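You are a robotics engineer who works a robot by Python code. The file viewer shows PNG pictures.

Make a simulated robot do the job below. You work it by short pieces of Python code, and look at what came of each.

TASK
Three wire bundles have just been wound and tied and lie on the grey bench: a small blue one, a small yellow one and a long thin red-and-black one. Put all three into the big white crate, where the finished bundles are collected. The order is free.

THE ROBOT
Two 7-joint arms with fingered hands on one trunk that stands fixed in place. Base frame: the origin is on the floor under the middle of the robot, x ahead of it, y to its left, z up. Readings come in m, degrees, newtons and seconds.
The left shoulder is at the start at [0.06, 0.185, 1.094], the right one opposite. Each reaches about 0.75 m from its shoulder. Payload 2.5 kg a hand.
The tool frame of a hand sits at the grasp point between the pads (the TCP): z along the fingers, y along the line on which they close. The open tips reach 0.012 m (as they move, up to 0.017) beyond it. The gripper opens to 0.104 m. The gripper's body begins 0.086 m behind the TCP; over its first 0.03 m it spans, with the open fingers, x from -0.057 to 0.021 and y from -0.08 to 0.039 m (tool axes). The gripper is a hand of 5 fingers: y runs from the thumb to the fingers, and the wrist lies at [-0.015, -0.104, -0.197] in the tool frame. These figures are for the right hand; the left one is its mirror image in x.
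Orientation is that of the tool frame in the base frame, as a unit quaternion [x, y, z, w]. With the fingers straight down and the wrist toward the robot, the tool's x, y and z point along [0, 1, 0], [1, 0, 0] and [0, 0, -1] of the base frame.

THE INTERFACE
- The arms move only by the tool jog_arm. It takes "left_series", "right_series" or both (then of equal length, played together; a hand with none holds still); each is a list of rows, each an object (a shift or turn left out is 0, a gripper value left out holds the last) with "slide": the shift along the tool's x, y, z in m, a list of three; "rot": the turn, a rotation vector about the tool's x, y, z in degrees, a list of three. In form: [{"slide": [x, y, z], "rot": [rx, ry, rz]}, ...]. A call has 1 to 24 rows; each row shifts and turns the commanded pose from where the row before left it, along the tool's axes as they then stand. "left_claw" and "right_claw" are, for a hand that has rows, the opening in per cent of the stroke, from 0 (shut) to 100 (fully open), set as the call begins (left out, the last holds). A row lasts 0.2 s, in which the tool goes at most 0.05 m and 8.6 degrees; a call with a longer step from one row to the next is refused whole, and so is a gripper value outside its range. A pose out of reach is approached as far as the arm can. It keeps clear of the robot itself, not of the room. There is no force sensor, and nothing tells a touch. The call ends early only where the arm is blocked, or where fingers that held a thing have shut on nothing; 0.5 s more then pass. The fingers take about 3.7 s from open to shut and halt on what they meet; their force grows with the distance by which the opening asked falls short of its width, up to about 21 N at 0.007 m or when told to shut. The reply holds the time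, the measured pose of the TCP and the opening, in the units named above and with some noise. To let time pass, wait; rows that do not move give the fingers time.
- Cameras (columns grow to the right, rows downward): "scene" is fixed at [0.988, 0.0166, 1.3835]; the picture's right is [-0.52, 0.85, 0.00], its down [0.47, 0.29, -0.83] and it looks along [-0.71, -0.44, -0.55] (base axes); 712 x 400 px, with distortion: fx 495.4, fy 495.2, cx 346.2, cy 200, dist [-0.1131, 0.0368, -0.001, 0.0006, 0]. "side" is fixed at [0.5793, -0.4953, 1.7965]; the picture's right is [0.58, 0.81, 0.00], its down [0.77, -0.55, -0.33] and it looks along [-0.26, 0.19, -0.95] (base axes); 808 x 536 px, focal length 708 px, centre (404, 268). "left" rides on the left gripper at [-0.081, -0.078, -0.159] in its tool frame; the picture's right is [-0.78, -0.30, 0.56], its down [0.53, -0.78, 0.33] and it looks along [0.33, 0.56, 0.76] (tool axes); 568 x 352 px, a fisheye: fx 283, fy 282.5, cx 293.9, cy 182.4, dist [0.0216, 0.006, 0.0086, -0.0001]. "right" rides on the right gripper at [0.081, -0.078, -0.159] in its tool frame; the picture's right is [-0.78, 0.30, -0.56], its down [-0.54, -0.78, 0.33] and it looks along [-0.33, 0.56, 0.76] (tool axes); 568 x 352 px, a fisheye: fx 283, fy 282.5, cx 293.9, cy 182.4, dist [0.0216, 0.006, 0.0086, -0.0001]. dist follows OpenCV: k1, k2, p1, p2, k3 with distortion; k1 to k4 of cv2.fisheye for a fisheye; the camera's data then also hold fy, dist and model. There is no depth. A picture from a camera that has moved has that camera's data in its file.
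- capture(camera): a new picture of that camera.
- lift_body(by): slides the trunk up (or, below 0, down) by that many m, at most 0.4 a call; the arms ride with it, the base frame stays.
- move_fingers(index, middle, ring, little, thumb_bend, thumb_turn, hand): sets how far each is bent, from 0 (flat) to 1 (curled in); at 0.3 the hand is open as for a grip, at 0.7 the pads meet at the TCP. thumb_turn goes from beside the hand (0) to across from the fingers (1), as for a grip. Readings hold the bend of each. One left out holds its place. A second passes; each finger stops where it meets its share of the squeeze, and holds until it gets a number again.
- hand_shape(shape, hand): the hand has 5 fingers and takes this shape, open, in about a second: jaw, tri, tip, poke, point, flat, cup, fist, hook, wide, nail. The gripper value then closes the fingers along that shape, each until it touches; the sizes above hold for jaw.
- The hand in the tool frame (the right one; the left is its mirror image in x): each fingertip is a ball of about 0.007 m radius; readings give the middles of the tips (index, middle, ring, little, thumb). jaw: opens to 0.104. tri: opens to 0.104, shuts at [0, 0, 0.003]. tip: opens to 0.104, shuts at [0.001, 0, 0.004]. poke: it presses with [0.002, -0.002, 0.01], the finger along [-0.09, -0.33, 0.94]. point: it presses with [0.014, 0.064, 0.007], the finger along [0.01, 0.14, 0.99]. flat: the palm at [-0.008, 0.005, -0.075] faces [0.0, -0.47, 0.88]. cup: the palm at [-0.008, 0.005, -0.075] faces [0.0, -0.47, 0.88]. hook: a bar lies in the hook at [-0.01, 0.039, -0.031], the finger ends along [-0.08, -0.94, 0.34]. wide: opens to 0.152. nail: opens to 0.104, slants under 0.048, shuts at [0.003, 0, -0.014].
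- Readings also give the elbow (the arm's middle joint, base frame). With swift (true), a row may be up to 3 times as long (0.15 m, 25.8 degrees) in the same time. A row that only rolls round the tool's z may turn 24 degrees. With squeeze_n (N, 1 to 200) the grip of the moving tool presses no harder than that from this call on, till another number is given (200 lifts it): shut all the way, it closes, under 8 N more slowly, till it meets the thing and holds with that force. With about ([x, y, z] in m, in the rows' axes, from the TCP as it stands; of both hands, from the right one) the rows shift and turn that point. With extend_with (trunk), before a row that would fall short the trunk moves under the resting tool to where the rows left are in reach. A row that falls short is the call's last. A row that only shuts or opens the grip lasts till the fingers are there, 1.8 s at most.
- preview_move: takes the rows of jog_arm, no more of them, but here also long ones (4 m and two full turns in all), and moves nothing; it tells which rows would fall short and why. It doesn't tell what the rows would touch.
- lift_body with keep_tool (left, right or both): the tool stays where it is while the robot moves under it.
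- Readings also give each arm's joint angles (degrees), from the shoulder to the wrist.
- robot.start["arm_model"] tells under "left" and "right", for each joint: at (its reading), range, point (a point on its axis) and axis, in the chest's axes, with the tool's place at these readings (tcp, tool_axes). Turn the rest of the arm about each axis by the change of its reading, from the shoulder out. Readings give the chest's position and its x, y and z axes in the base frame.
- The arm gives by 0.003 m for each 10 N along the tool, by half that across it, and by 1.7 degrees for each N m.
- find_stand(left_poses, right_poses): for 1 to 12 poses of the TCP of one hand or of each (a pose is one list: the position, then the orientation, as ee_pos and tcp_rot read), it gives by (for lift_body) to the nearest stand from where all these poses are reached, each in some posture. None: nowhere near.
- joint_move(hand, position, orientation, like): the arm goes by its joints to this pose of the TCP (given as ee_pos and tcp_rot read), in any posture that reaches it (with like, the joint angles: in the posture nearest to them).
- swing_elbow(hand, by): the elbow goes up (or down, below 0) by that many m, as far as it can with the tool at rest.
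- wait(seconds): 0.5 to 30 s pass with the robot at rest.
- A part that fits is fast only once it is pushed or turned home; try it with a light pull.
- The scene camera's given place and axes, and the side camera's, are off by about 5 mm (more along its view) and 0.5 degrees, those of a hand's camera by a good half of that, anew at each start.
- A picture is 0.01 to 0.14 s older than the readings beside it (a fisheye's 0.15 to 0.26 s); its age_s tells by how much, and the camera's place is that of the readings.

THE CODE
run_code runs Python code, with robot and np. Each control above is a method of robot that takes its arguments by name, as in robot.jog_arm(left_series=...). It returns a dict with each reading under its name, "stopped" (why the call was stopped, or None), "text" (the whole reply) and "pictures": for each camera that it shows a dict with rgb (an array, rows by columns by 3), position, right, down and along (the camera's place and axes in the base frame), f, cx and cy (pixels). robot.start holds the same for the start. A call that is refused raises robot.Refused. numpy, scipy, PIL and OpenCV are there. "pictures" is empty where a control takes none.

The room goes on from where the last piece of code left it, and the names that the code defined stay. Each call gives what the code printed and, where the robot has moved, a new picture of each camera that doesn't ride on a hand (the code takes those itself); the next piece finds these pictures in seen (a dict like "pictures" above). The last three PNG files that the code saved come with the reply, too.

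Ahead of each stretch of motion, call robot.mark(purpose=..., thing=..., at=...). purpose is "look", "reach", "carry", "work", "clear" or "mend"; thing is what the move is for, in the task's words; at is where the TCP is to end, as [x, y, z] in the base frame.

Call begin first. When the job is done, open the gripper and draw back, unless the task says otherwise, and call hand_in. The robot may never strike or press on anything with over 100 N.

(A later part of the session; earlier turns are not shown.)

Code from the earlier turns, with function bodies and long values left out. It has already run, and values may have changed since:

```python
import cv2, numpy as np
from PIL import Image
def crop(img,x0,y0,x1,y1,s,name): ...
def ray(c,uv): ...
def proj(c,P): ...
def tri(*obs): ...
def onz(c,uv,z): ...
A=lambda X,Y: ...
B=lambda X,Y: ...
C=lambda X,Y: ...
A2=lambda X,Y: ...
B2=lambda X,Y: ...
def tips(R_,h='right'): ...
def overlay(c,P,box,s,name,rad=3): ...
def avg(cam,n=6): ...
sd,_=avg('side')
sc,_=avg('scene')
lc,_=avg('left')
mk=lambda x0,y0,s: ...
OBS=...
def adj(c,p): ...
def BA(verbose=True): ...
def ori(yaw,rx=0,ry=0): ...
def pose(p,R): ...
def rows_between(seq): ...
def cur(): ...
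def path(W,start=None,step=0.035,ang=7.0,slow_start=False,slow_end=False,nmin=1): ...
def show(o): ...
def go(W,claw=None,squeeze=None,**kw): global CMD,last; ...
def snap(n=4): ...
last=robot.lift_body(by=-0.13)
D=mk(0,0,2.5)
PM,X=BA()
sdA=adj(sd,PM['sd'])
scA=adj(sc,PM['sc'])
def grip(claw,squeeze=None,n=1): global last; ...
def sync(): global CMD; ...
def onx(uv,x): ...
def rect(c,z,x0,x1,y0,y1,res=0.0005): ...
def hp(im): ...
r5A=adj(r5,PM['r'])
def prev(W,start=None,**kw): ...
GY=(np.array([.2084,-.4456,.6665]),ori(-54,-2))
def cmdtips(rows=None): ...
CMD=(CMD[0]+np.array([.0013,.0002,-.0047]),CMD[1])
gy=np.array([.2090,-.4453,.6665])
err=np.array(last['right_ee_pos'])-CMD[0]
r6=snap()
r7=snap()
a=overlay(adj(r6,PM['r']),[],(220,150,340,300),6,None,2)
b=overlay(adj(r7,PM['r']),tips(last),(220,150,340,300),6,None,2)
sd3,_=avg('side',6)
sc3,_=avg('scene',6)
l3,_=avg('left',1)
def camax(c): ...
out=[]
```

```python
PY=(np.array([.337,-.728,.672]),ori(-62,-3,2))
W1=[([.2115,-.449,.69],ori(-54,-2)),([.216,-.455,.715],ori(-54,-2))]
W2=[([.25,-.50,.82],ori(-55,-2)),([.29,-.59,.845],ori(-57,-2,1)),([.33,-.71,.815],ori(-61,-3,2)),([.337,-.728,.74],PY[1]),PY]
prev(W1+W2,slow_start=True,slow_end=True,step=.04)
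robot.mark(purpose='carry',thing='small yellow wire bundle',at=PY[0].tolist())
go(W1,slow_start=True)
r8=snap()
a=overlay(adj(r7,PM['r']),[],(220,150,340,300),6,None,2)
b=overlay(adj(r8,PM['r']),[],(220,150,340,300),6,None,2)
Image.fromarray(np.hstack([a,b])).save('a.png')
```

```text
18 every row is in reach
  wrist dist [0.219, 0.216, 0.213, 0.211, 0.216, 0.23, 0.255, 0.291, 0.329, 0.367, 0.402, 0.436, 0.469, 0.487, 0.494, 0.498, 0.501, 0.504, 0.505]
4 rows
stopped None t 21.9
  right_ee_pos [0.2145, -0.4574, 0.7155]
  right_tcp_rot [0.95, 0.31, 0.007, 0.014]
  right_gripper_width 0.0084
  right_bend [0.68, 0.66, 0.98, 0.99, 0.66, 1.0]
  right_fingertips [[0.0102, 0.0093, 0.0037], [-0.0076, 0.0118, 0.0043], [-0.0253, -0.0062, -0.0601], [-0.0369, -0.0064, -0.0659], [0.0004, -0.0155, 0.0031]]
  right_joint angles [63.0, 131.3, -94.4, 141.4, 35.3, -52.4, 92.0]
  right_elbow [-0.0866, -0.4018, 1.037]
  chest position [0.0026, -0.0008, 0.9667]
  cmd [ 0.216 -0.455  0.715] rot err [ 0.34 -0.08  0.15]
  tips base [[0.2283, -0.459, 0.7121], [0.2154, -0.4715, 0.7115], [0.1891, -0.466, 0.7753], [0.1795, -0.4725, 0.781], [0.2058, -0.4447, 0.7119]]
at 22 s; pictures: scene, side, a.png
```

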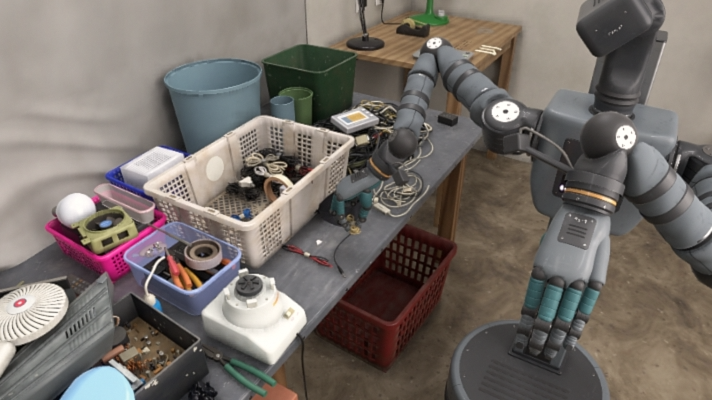

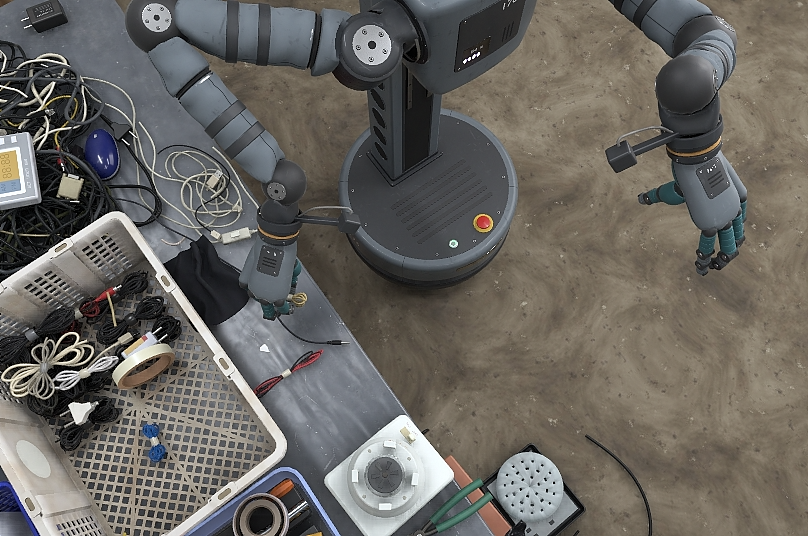

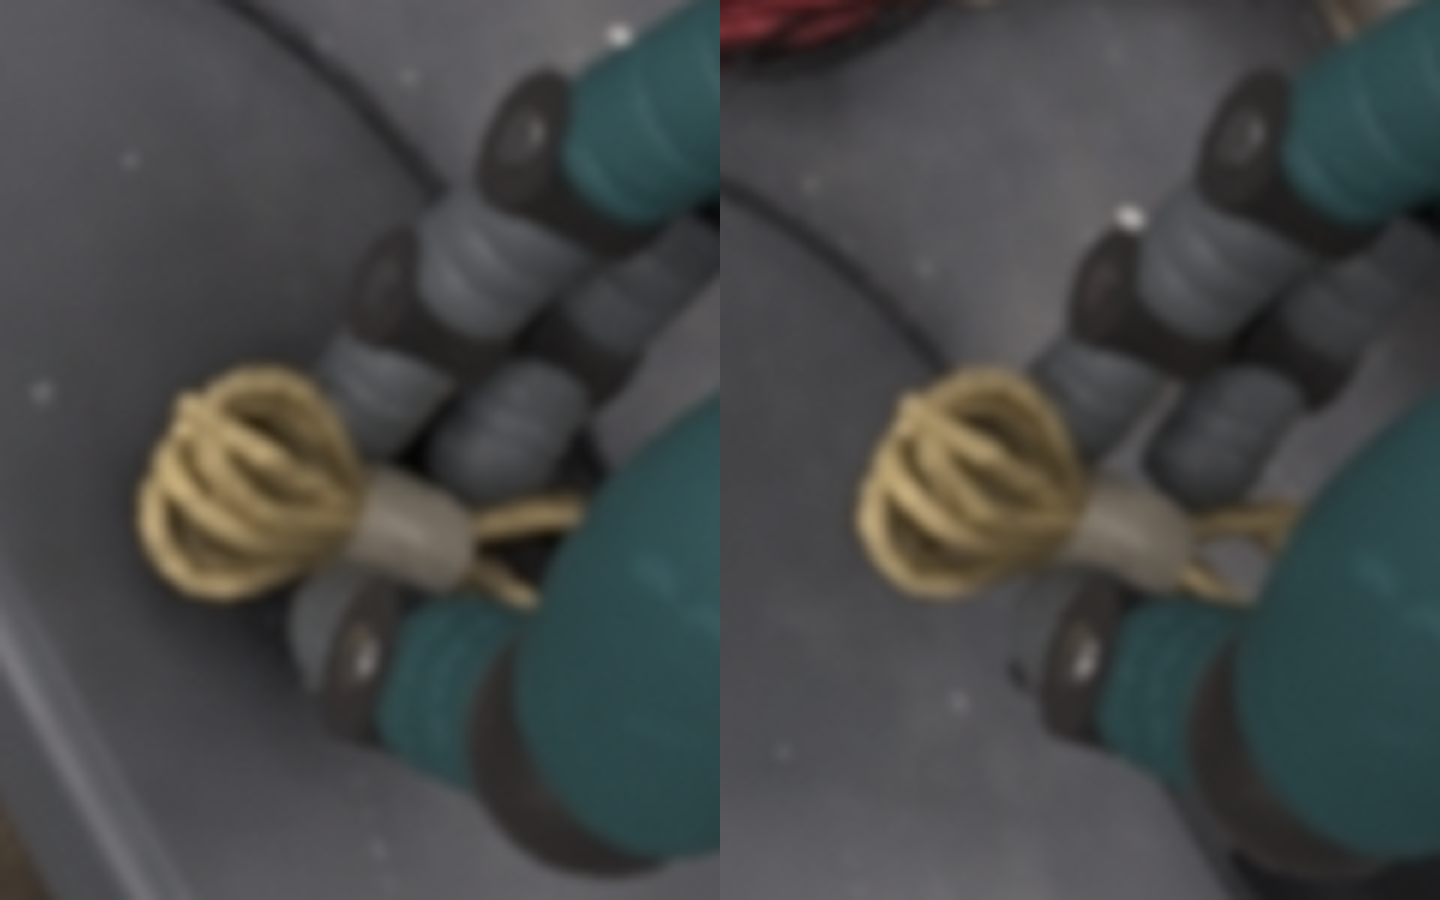

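```python
go(W2,slow_end=True,step=.038)
r9=snap()
crop(r9['rgb'],0,0,568,352,2.5,'a.png')
b=overlay(adj(r9,PM['r']),[],(220,150,340,300),6,'b.png',2)
print([l for l in last['text'].split('\n') if 'reach' in l])
```

```text
15 rows
stopped None t 25.9
  right_ee_pos [0.3372, -0.7292, 0.6725]
  right_tcp_rot [0.969, 0.244, 0.02, 0.019]
  right_gripper_width 0.0085
  right_bend [0.67, 0.66, 0.99, 1.0, 0.65, 1.0]
  right_fingertips [[0.0087, 0.0086, 0.0039], [-0.0094, 0.0117, 0.0046], [-0.0248, -0.0053, -0.0612], [-0.0369, -0.0064, -0.0659], [0.0004, -0.0155, 0.0031]]
  right_joint angles [35.0, 82.7, -51.6, 41.9, 81.9, -37.0, 27.9]
  right_elbow [0.0987, -0.4526, 0.9307]
  chest position [0.0026, -0.0022, 0.9639]
  cmd [ 0.337 -0.728  0.672] rot err [0.14 0.43 0.26]
  tips base [[0.3491, -0.7328, 0.6693], [0.3347, -0.7441, 0.6682], [0.3099, -0.7346, 0.7326], [0.2985, -0.7393, 0.7369], [0.3304, -0.7155, 0.6687]]
[]
at 26 s; pictures: scene, side, a.png, b.png
```

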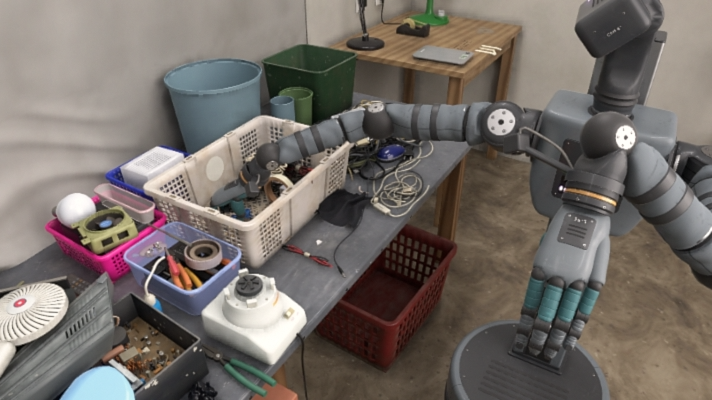

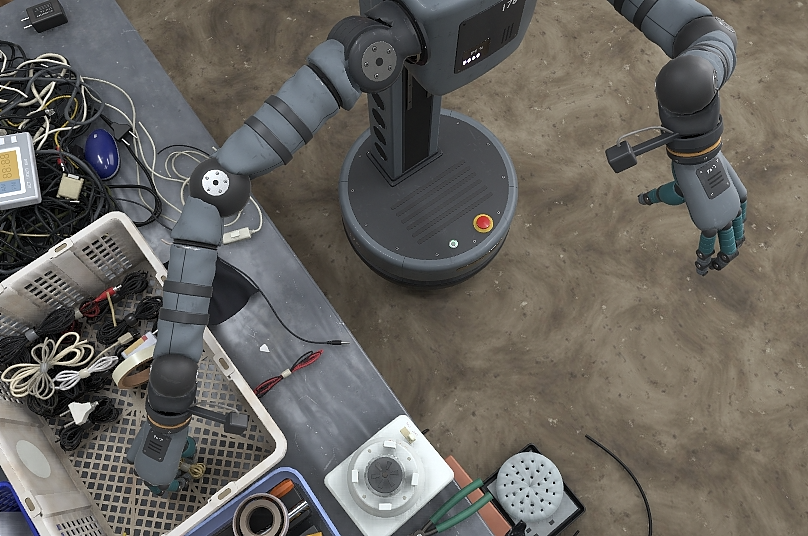

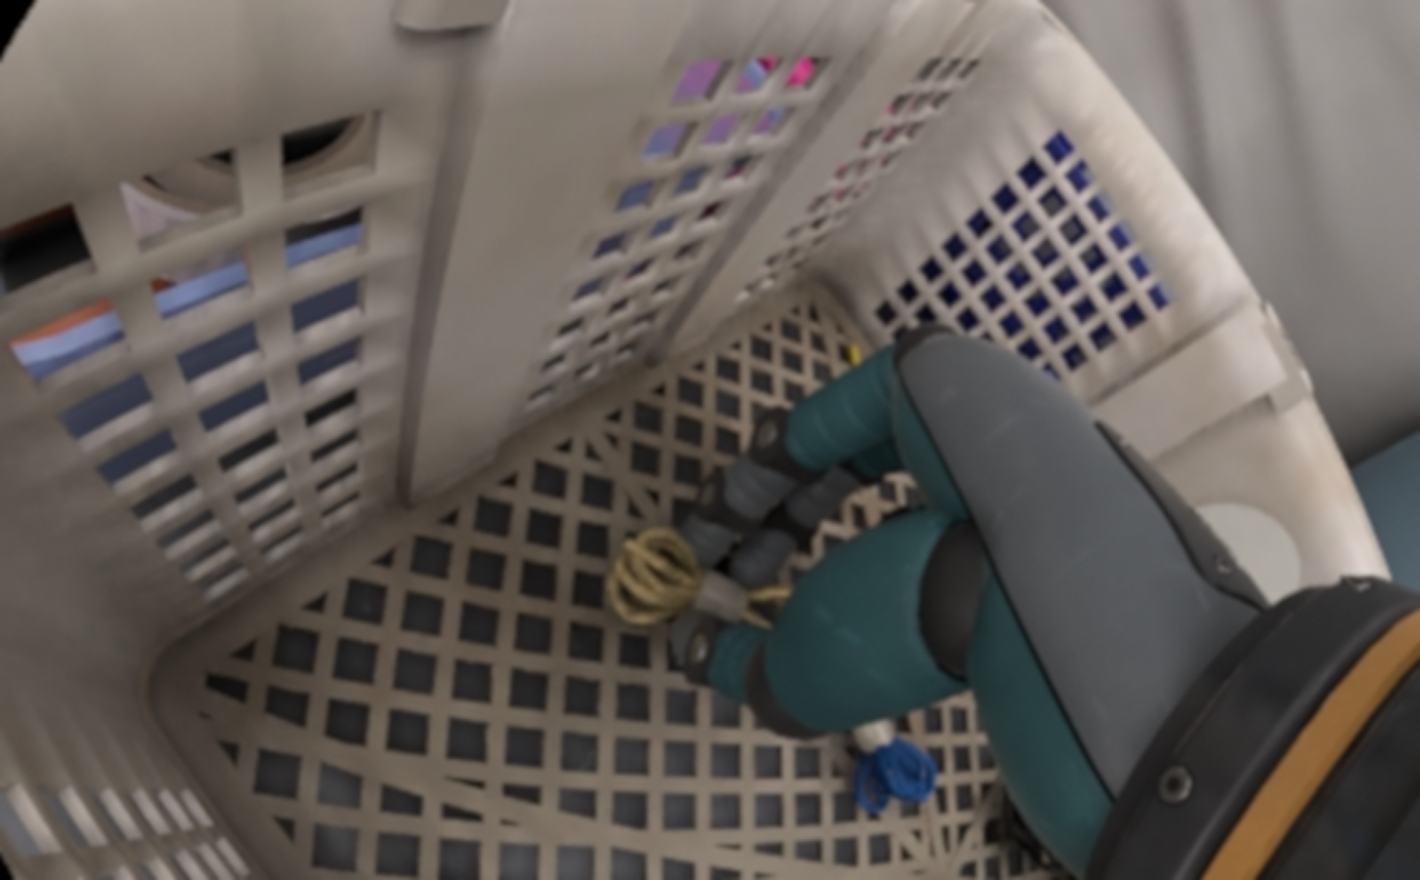

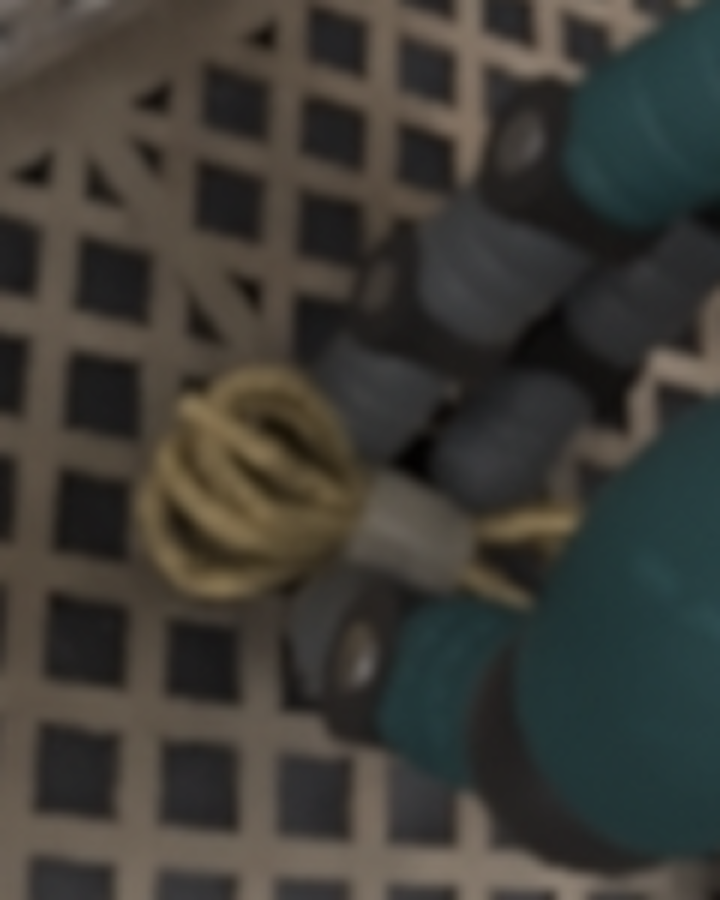

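```python
def boxpts(lo,hi,n=5): return np.stack(np.meshgrid(*[np.linspace(a,b,n) for a,b in zip(lo,hi)]),-1).reshape(-1,3)
wr=np.array([-.015,-.104,-.197]);ax=np.array([0,.605,.796])
HP=[(p,0.) for p in np.vstack([boxpts([-.018,-.033,-.03],[.018,.04,.012]),boxpts([-.058,-.02,-.086],[.024,.05,-.02]),boxpts([-.02,-.055,-.086],[.024,0,-.02]),boxpts([-.057,-.08,-.125],[.021,.039,-.086])])]
HP+=[(wr+ax*t,.036) for t in np.linspace(0,.09,7)]+[(wr,.043),(np.array([.086,-.086,-.170]),.02),(np.array([.05,-.08,-.165]),.008)]
HPp=np.array([p for p,_ in HP]);HPr=np.array([r_ for _,r_ in HP])
def clear(seq,extra=None):
    P=HPp if extra is None else np.vstack([HPp,extra]);Rr=HPr if extra is None else np.r_[HPr,[.008]*len(extra)]
    out=[]
    for p,R in seq:
        Q=p+R.apply(P);y=Q[:,1]-0.042*(Q[:,0]-.30);z=Q[:,2]
        def bd(u,u0,u1,z0,z1): return np.hypot(np.maximum(0,np.maximum(u0-u,u-u1)),np.maximum(0,np.maximum(z0-z,z-z1)))
        d=np.minimum(bd(y,-.586,-.570,.783,.807),bd(y+(0.8-np.clip(z,.65,.8))*.11,-.587,-.582,.65,.8))
        d=np.minimum(d,np.hypot(bd(Q[:,0]+(0.8-np.clip(z,.65,.8))*.11,.414,.432,.65,.807),np.maximum(0,y+.57)))
        out.append(round(float((d-Rr).min()),3))
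    return out
gr=np.array([.3011,-.5162,.6665]);RR=ori(-1.5,-1.5,-9)
W3=[([.337,-.727,.72],PY[1]),([.33,-.695,.815],ori(-55,-3,1)),([.312,-.575,.845],ori(-30,-2,-3)),([.301,-.485,.80],ori(-8,-1.5,-8)),([.301,-.49,.74],RR),(gr+[0,.004,.018],RR)]
print(clear(path(W3+[(gr,RR)],slow_end=True)));prev(W3+[(gr,RR)],slow_end=True)
assert min(clear(path(W3,slow_end=True)))>0.01
robot.mark(purpose='clear',thing='small yellow wire bundle',at=PY[0].tolist())
grip(30)
r10=snap()
crop(r10['rgb'],200,150,400,330,5,'a.png')
```

```text
[0.021, 0.026, 0.03, 0.034, 0.042, 0.048, 0.027, 0.021, 0.025, 0.023, 0.028, 0.036, 0.024, 0.025, 0.019, 0.012, 0.012, 0.012]
17 every row is in reach
  wrist dist [0.505, 0.499, 0.493, 0.484, 0.473, 0.452, 0.427, 0.403, 0.379, 0.354, 0.327, 0.306, 0.307, 0.314, 0.329, 0.343, 0.35, 0.353]
stopped None t 27.5
  right_ee_pos [0.3374, -0.7289, 0.6723]
  right_tcp_rot [0.969, 0.244, 0.021, 0.019]
  right_gripper_width 0.0301
  right_bend [0.58, 0.59, 0.95, 0.97, 0.58, 1.0]
  right_fingertips [[0.009, 0.0224, 0.0046], [-0.0092, 0.0219, 0.0045], [-0.0244, -0.007, -0.0567], [-0.0363, -0.0077, -0.0623], [-0.0002, -0.0236, 0.003]]
  right_joint angles [35.0, 82.7, -51.5, 41.9, 81.9, -37.0, 27.9]
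  right_elbow [0.0987, -0.4526, 0.9307]
  chest position [0.0026, -0.0022, 0.9639]
  cmd [ 0.337 -0.728  0.672] rot err [0.17 0.32 0.27]
  tips base [[0.3561, -0.7445, 0.669], [0.3399, -0.7527, 0.6685], [0.3098, -0.7328, 0.7278], [0.2987, -0.7377, 0.733], [0.3262, -0.7083, 0.6682]]
at 28 s; pictures: scene, side, a.png
```

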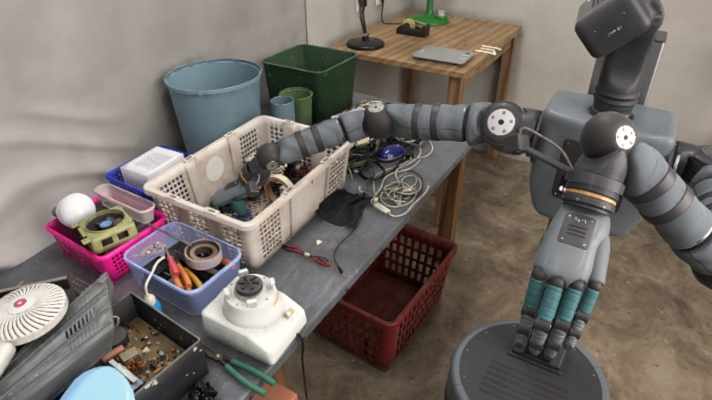

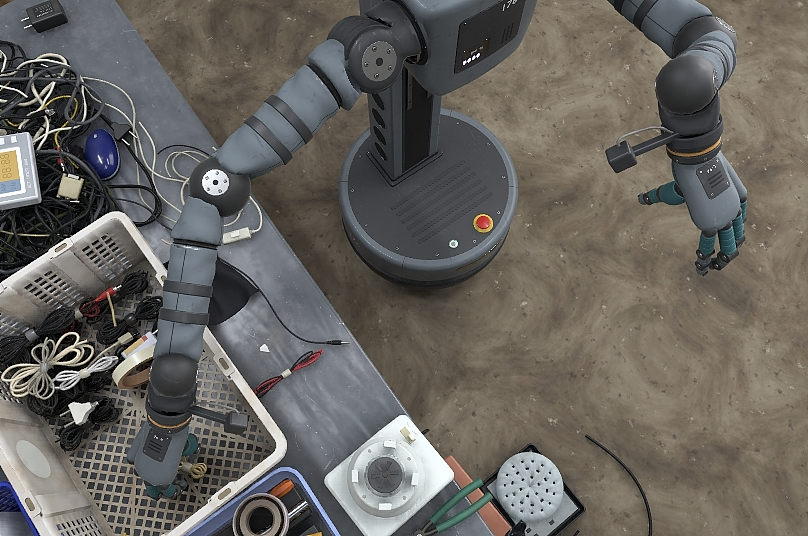

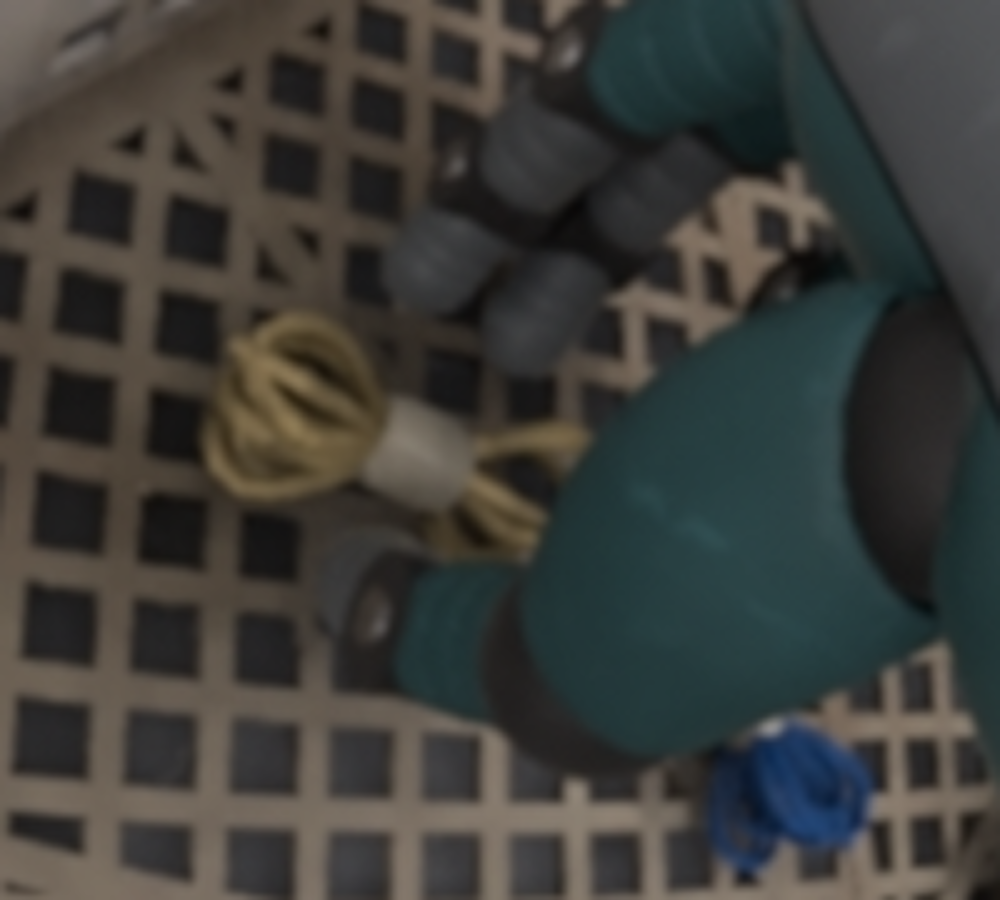

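```python
robot.mark(purpose='reach',thing='long thin red-and-black wire bundle',at=gr.tolist())
W3[2]=([.312,-.575,.852],W3[2][1]);W3[1]=([.33,-.697,.82],W3[1][1]);W3[3]=([.301,-.48,.805],W3[3][1])
go(W3,slow_end=True)
print([l for l in last['text'].split('\n') if 'reach' in l])
r11=snap();r11A=adj(r11,PM['r'])
overlay(r11A,np.vstack([tips(last),X['red'],X['jacktip'],X['redtip']]),(0,0,568,352),2.5,'a.png',2);
overlay(r11A,np.vstack([tips(last),X['red']]),(200,160,360,310),6,'b.png',2);
```

```text
17 rows
stopped None t 31.4
  right_ee_pos [0.3012, -0.5119, 0.6842]
  right_tcp_rot [0.713, 0.696, -0.046, 0.063]
  right_gripper_width 0.0299
  right_bend [0.58, 0.58, 0.95, 0.96, 0.58, 1.0]
  right_fingertips [[0.009, 0.0224, 0.0046], [-0.0078, 0.0232, 0.0039], [-0.0245, -0.0068, -0.055], [-0.0363, -0.0077, -0.0623], [-0.0002, -0.0236, 0.003]]
  right_joint angles [57.4, 115.0, -90.3, 107.5, 87.0, -18.2, -4.0]
  right_elbow [-0.0189, -0.4396, 1.0159]
  chest position [0.0025, -0.0022, 0.9634]
  cmd [ 0.3011 -0.5122  0.6845] rot err [0.17 0.01 0.12]
  tips base [[0.3239, -0.5042, 0.6789], [0.3243, -0.5207, 0.6821], [0.2926, -0.5275, 0.7421], [0.2912, -0.538, 0.7511], [0.2777, -0.512, 0.6807]]
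[]
at 31 s; pictures: scene, side, a.png, b.png
```

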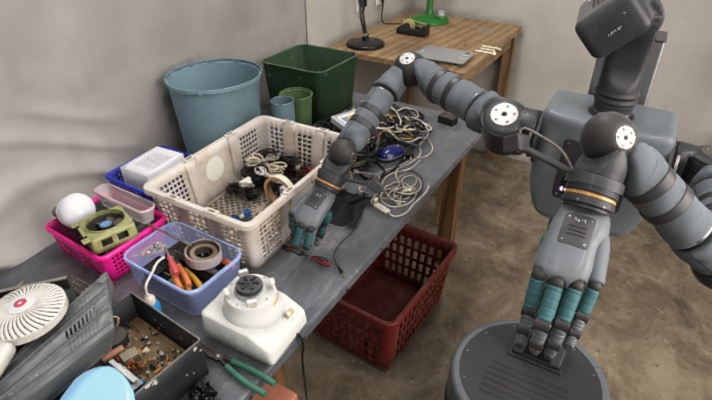

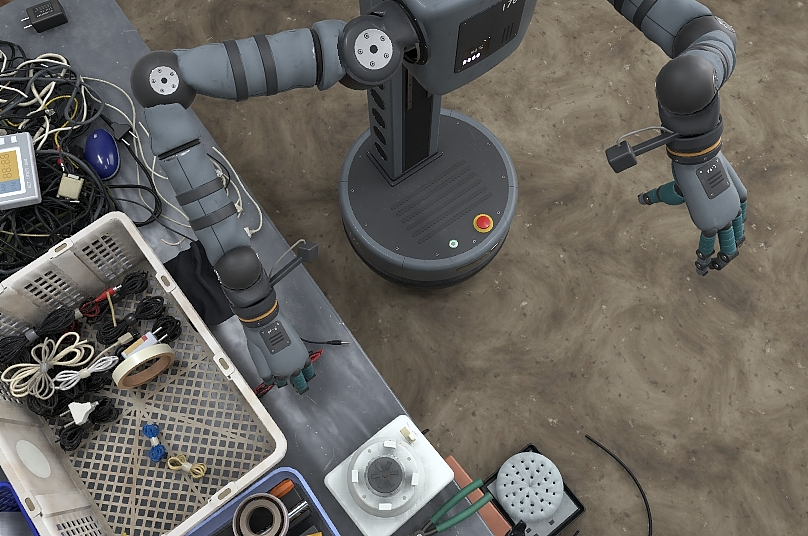

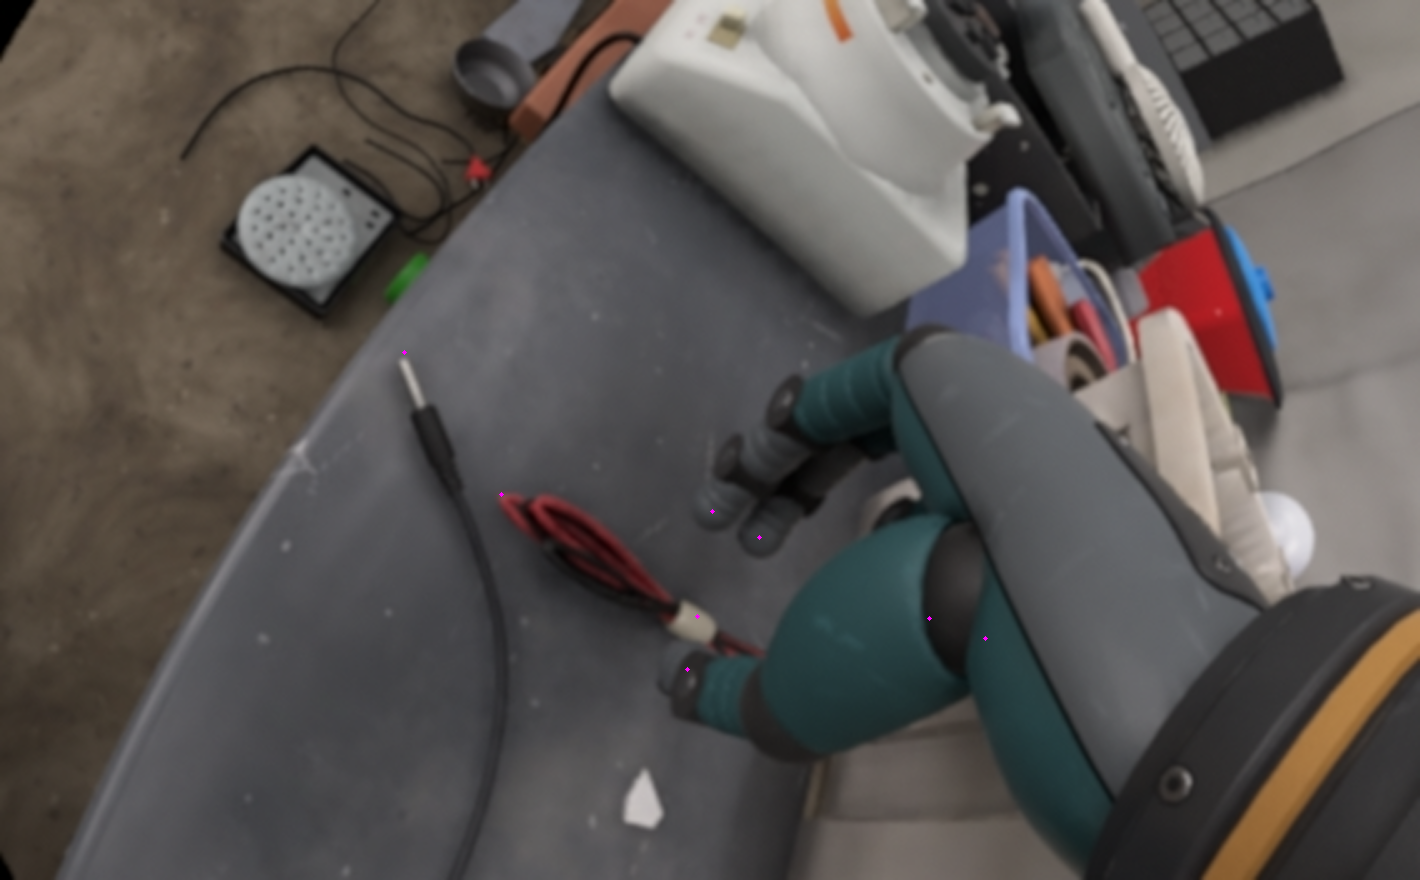

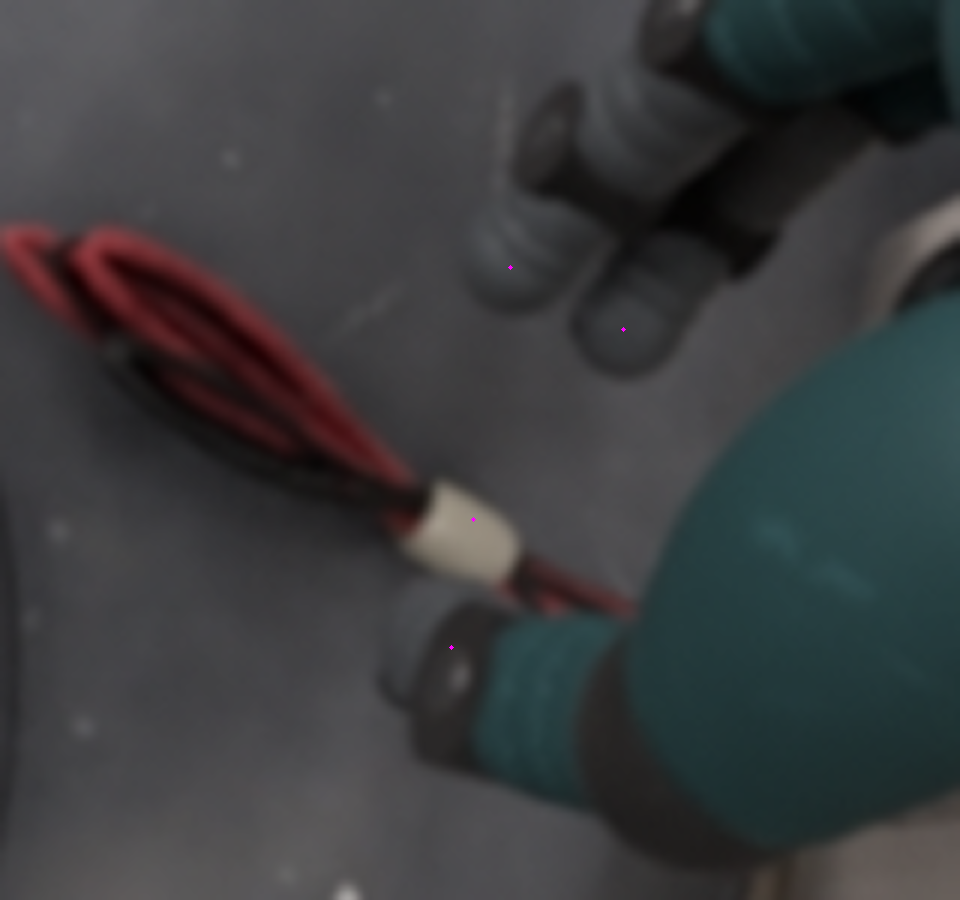

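```python
gr=np.array([.3005,-.5162,.6655]);RR=ori(-1.5,-1.5,-8.5)
go([(gr,RR)],step=.007)
grip(0,3)
r12=snap();r12A=adj(r12,PM['r'])
overlay(r12A,np.vstack([tips(last),X['red']]),(180,150,360,310),6,'b.png',2);
```

```text
3 rows
stopped None t 32.4
  right_ee_pos [0.2997, -0.5153, 0.6654]
  right_tcp_rot [0.714, 0.696, -0.045, 0.058]
  right_gripper_width 0.0299
  right_bend [0.58, 0.58, 0.95, 0.96, 0.58, 1.0]
  right_fingertips [[0.009, 0.0224, 0.0046], [-0.0078, 0.0232, 0.0039], [-0.0245, -0.0068, -0.055], [-0.0363, -0.0077, -0.0623], [-0.0002, -0.0236, 0.003]]
  right_joint angles [56.7, 112.4, -93.1, 104.6, 88.4, -15.2, -5.7]
  right_elbow [-0.0103, -0.441, 1.0122]
  chest position [0.0025, -0.0023, 0.9634]
  cmd [ 0.3005 -0.5162  0.6655] rot err [0.17 0.33 0.01]
  tips base [[0.3224, -0.5076, 0.66], [0.3227, -0.5241, 0.6631], [0.2913, -0.5314, 0.7232], [0.29, -0.542, 0.7321], [0.2762, -0.5154, 0.662]]
stopped None t 34.7
  right_ee_pos [0.2998, -0.5156, 0.6658]
  right_tcp_rot [0.714, 0.696, -0.046, 0.059]
  right_gripper_width 0.0019
  right_bend [0.69, 0.69, 0.99, 0.99, 0.68, 1.0]
  right_fingertips [[0.0086, 0.007, 0.0048], [-0.0093, 0.0074, 0.0039], [-0.0255, -0.0053, -0.0605], [-0.0365, -0.0071, -0.0661], [-0.0004, -0.0139, 0.004]]
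  right_joint angles [56.8, 112.4, -93.0, 104.5, 88.5, -15.2, -5.8]
  right_elbow [-0.0103, -0.441, 1.0122]
  chest position [0.0023, -0.0021, 0.9634]
  cmd [ 0.3005 -0.5162  0.6655] rot err [0.01 0.34 0.01]
  tips base [[0.3071, -0.508, 0.6599], [0.307, -0.5256, 0.6635], [0.2928, -0.5317, 0.7293], [0.2906, -0.5417, 0.7364], [0.286, -0.5163, 0.6616]]
at 35 s; pictures: scene, side, b.png
```

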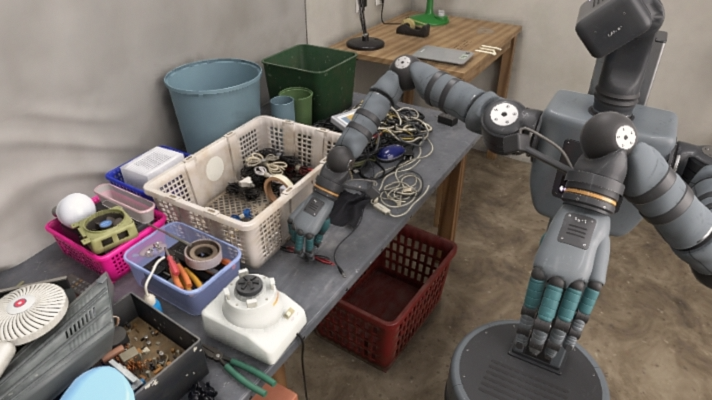

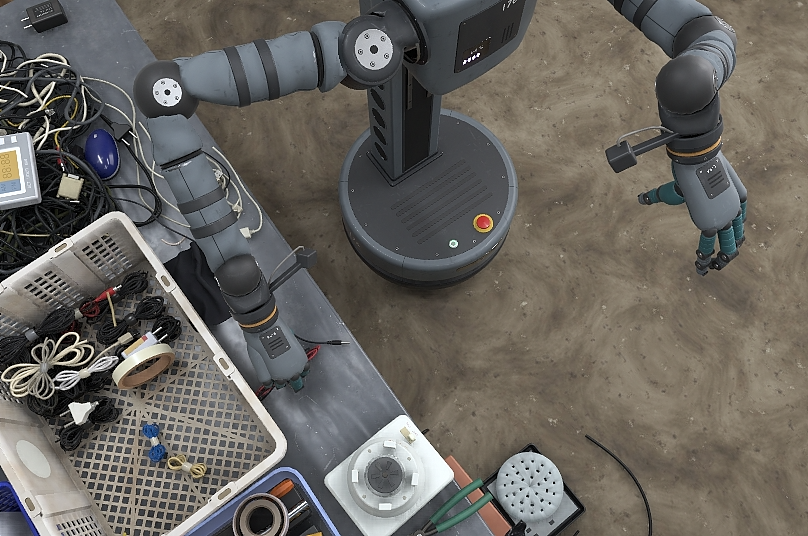

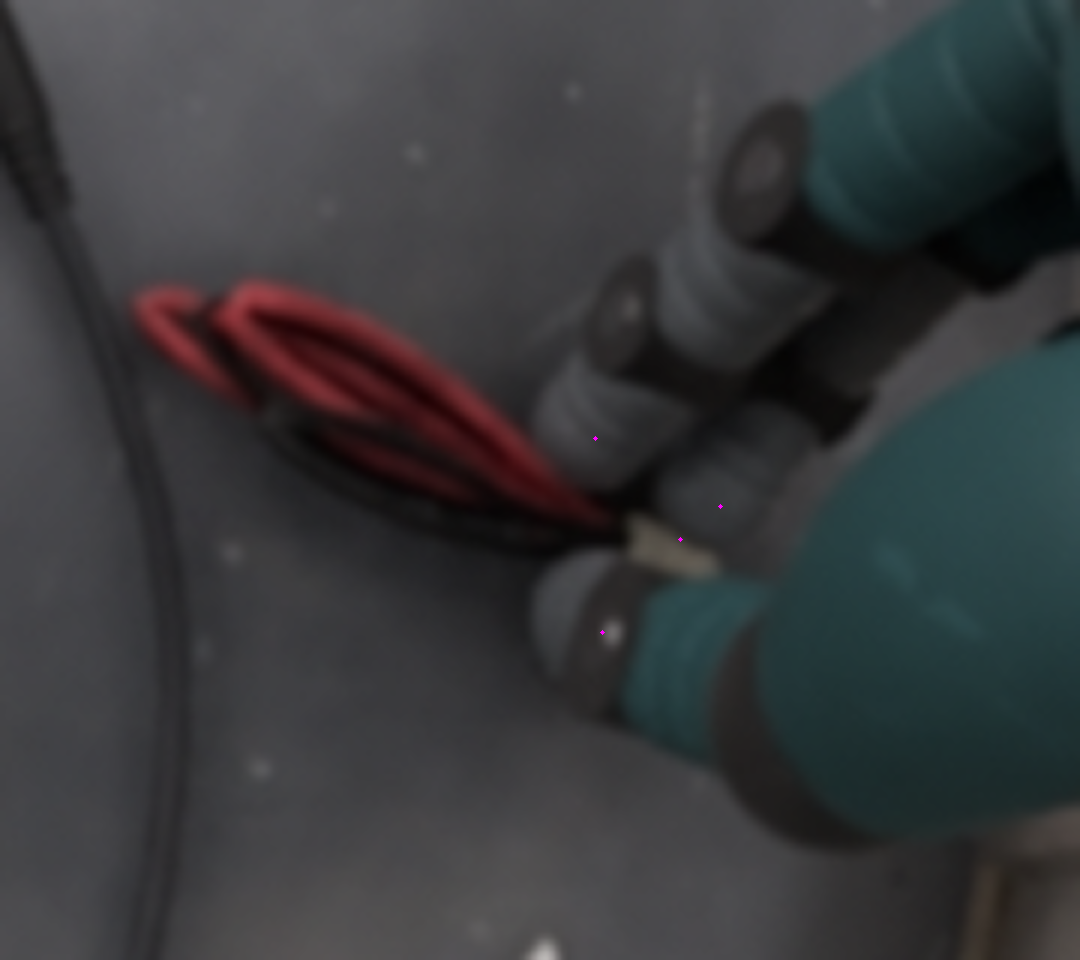

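```python
PR=(np.array([.305,-.690,.678]),ori(-66,3,-3))
W4=[([.3005,-.512,.685],RR),([.3005,-.505,.705],RR)]
W5=[([.3005,-.475,.775],ori(-5,-1.5,-8.5)),([.301,-.49,.845],ori(-20,-1,-8)),([.303,-.59,.865],ori(-45,1,-6)),([.305,-.685,.82],ori(-63,3,-4)),([.305,-.692,.74],PR[1]),PR]
ext=np.array([RR.inv().apply([0,t,-.004]) for t in np.linspace(-.072,.06,8)])
print(clear(path(W4+W5,slow_end=True),ext));prev(W4+W5,slow_end=True)
robot.mark(purpose='carry',thing='long thin red-and-black wire bundle',at=PR[0].tolist())
go(W4,slow_start=True,step=.012)
r13=snap()
a=overlay(r12A,[],(180,150,360,310),4,None);b=overlay(adj(r13,PM['r']),[],(180,150,360,310),4,None)
Image.fromarray(np.hstack([a,b])).save('a.png')
s,_=avg('scene');crop(s['rgb'],260,190,370,290,8,'b.png')
```

```text
[0.001, 0.006, 0.017, 0.027, 0.015, 0.014, 0.027, 0.033, 0.039, 0.042, 0.044, 0.039, 0.044, 0.05, 0.044, 0.042, 0.027, 0.024, 0.021, 0.02]
19 every row is in reach
  wrist dist [0.355, 0.339, 0.32, 0.301, 0.295, 0.297, 0.302, 0.314, 0.336, 0.363, 0.39, 0.418, 0.444, 0.465, 0.467, 0.468, 0.469, 0.471, 0.473, 0.473]
4 rows
stopped None t 36.0
  right_ee_pos [0.2989, -0.5032, 0.7033]
  right_tcp_rot [0.714, 0.696, -0.046, 0.059]
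  right_gripper_width 0.0019
  right_bend [0.69, 0.7, 0.99, 0.99, 0.69, 1.0]
  right_fingertips [[0.0086, 0.007, 0.0048], [-0.0083, 0.0071, 0.0041], [-0.0255, -0.0053, -0.0605], [-0.0365, -0.0071, -0.0661], [-0.0007, -0.0131, 0.004]]
  right_joint angles [59.2, 117.5, -87.5, 110.5, 88.1, -23.0, -4.0]
  right_elbow [-0.0301, -0.4374, 1.0191]
  chest position [0.0025, -0.0022, 0.963]
  cmd [ 0.3005 -0.505   0.705 ] rot err [0.01 0.34 0.01]
  tips base [[0.3062, -0.4956, 0.6974], [0.3058, -0.5122, 0.7006], [0.2919, -0.5193, 0.7668], [0.2897, -0.5293, 0.7739], [0.2859, -0.5042, 0.6992]]
at 36 s; pictures: scene, side, a.png, b.png
```

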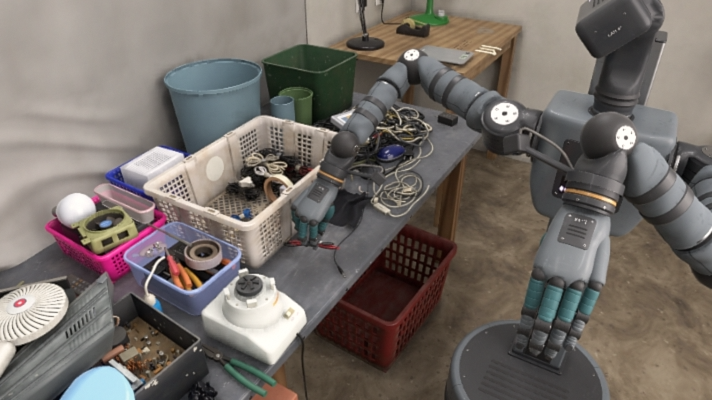

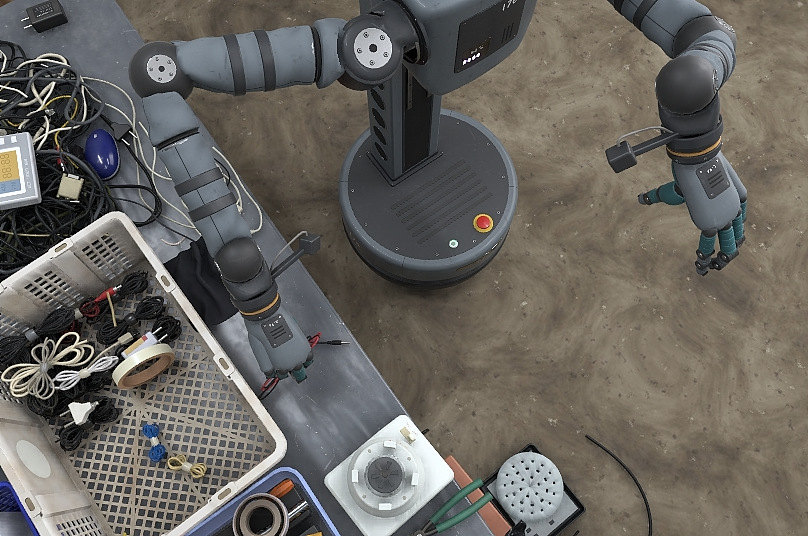

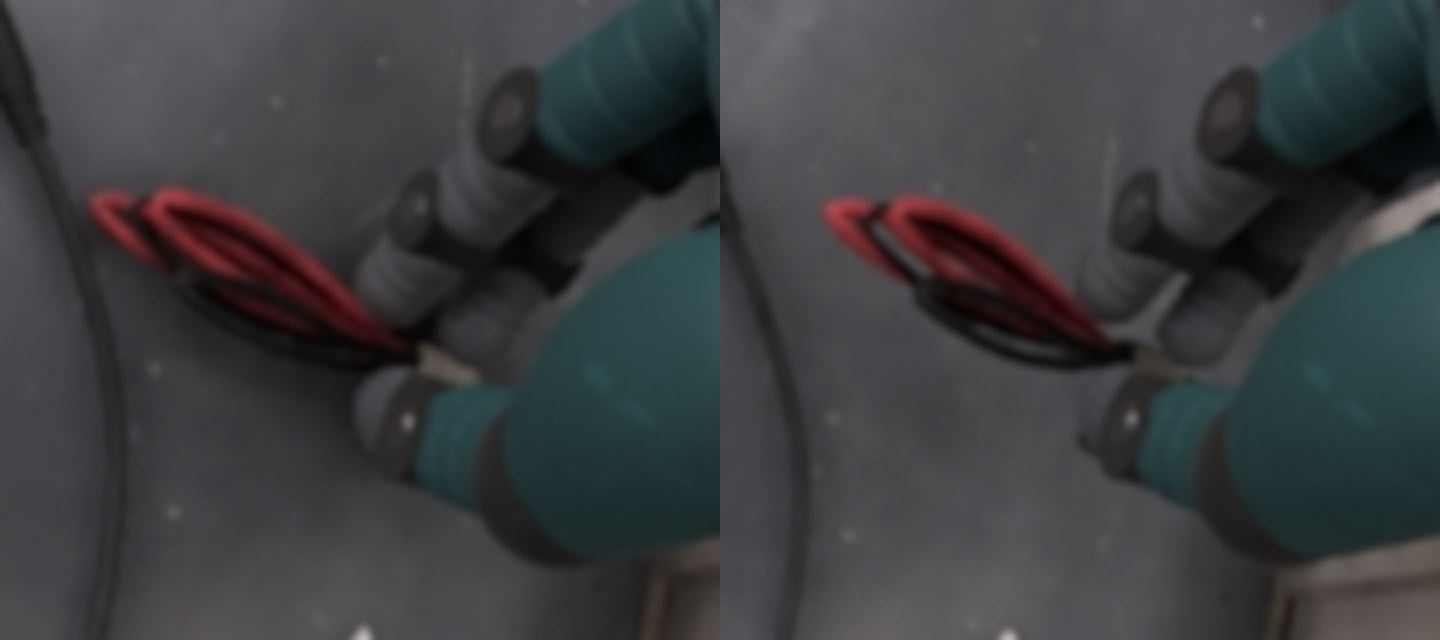

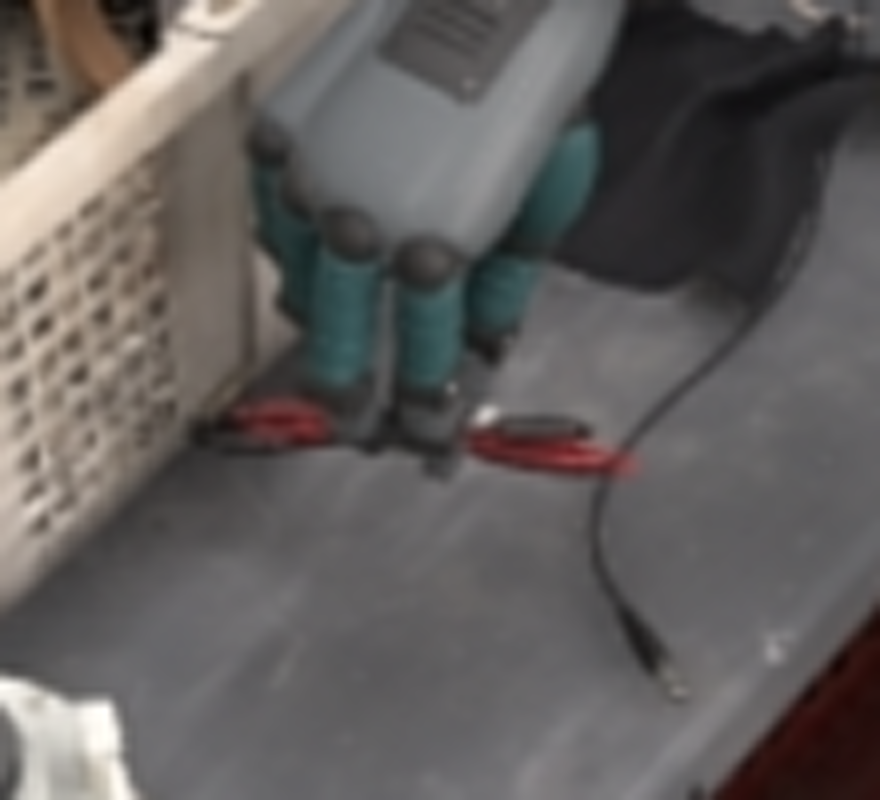

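```python
r14=snap(6);s2,_=avg('scene');d2,_=avg('side')
F=mk(260,190,8)
crop(d2['rgb'],240,310,350,410,8,'b.png')
a=overlay(r12A,[],(190,180,330,290),5,None);b=overlay(adj(r13,PM['r']),[],(190,180,330,290),5,None);c=overlay(adj(r14,PM['r']),[],(190,180,330,290),5,None)
Image.fromarray(np.vstack([np.hstack([a,b]),np.hstack([c,np.clip(128+3*(c.astype(int)-b),0,255).astype(np.uint8)])])).save('a.png')
G=mk(180,150,4)
print('near tip',tri((adj(r13,PM['r']),G(826-720,208)),(scA,F(636,464))))
print('far tip',tri((sdA,(262,396)),(scA,F(192,432))))
```

```text
near tip (array([ 0.2866, -0.4422,  0.7042]), [0.0003, 0.0003])
far tip (array([ 0.3159, -0.5723,  0.6824]), [0.002, 0.002])
at 36 s; pictures: b.png, a.png
```

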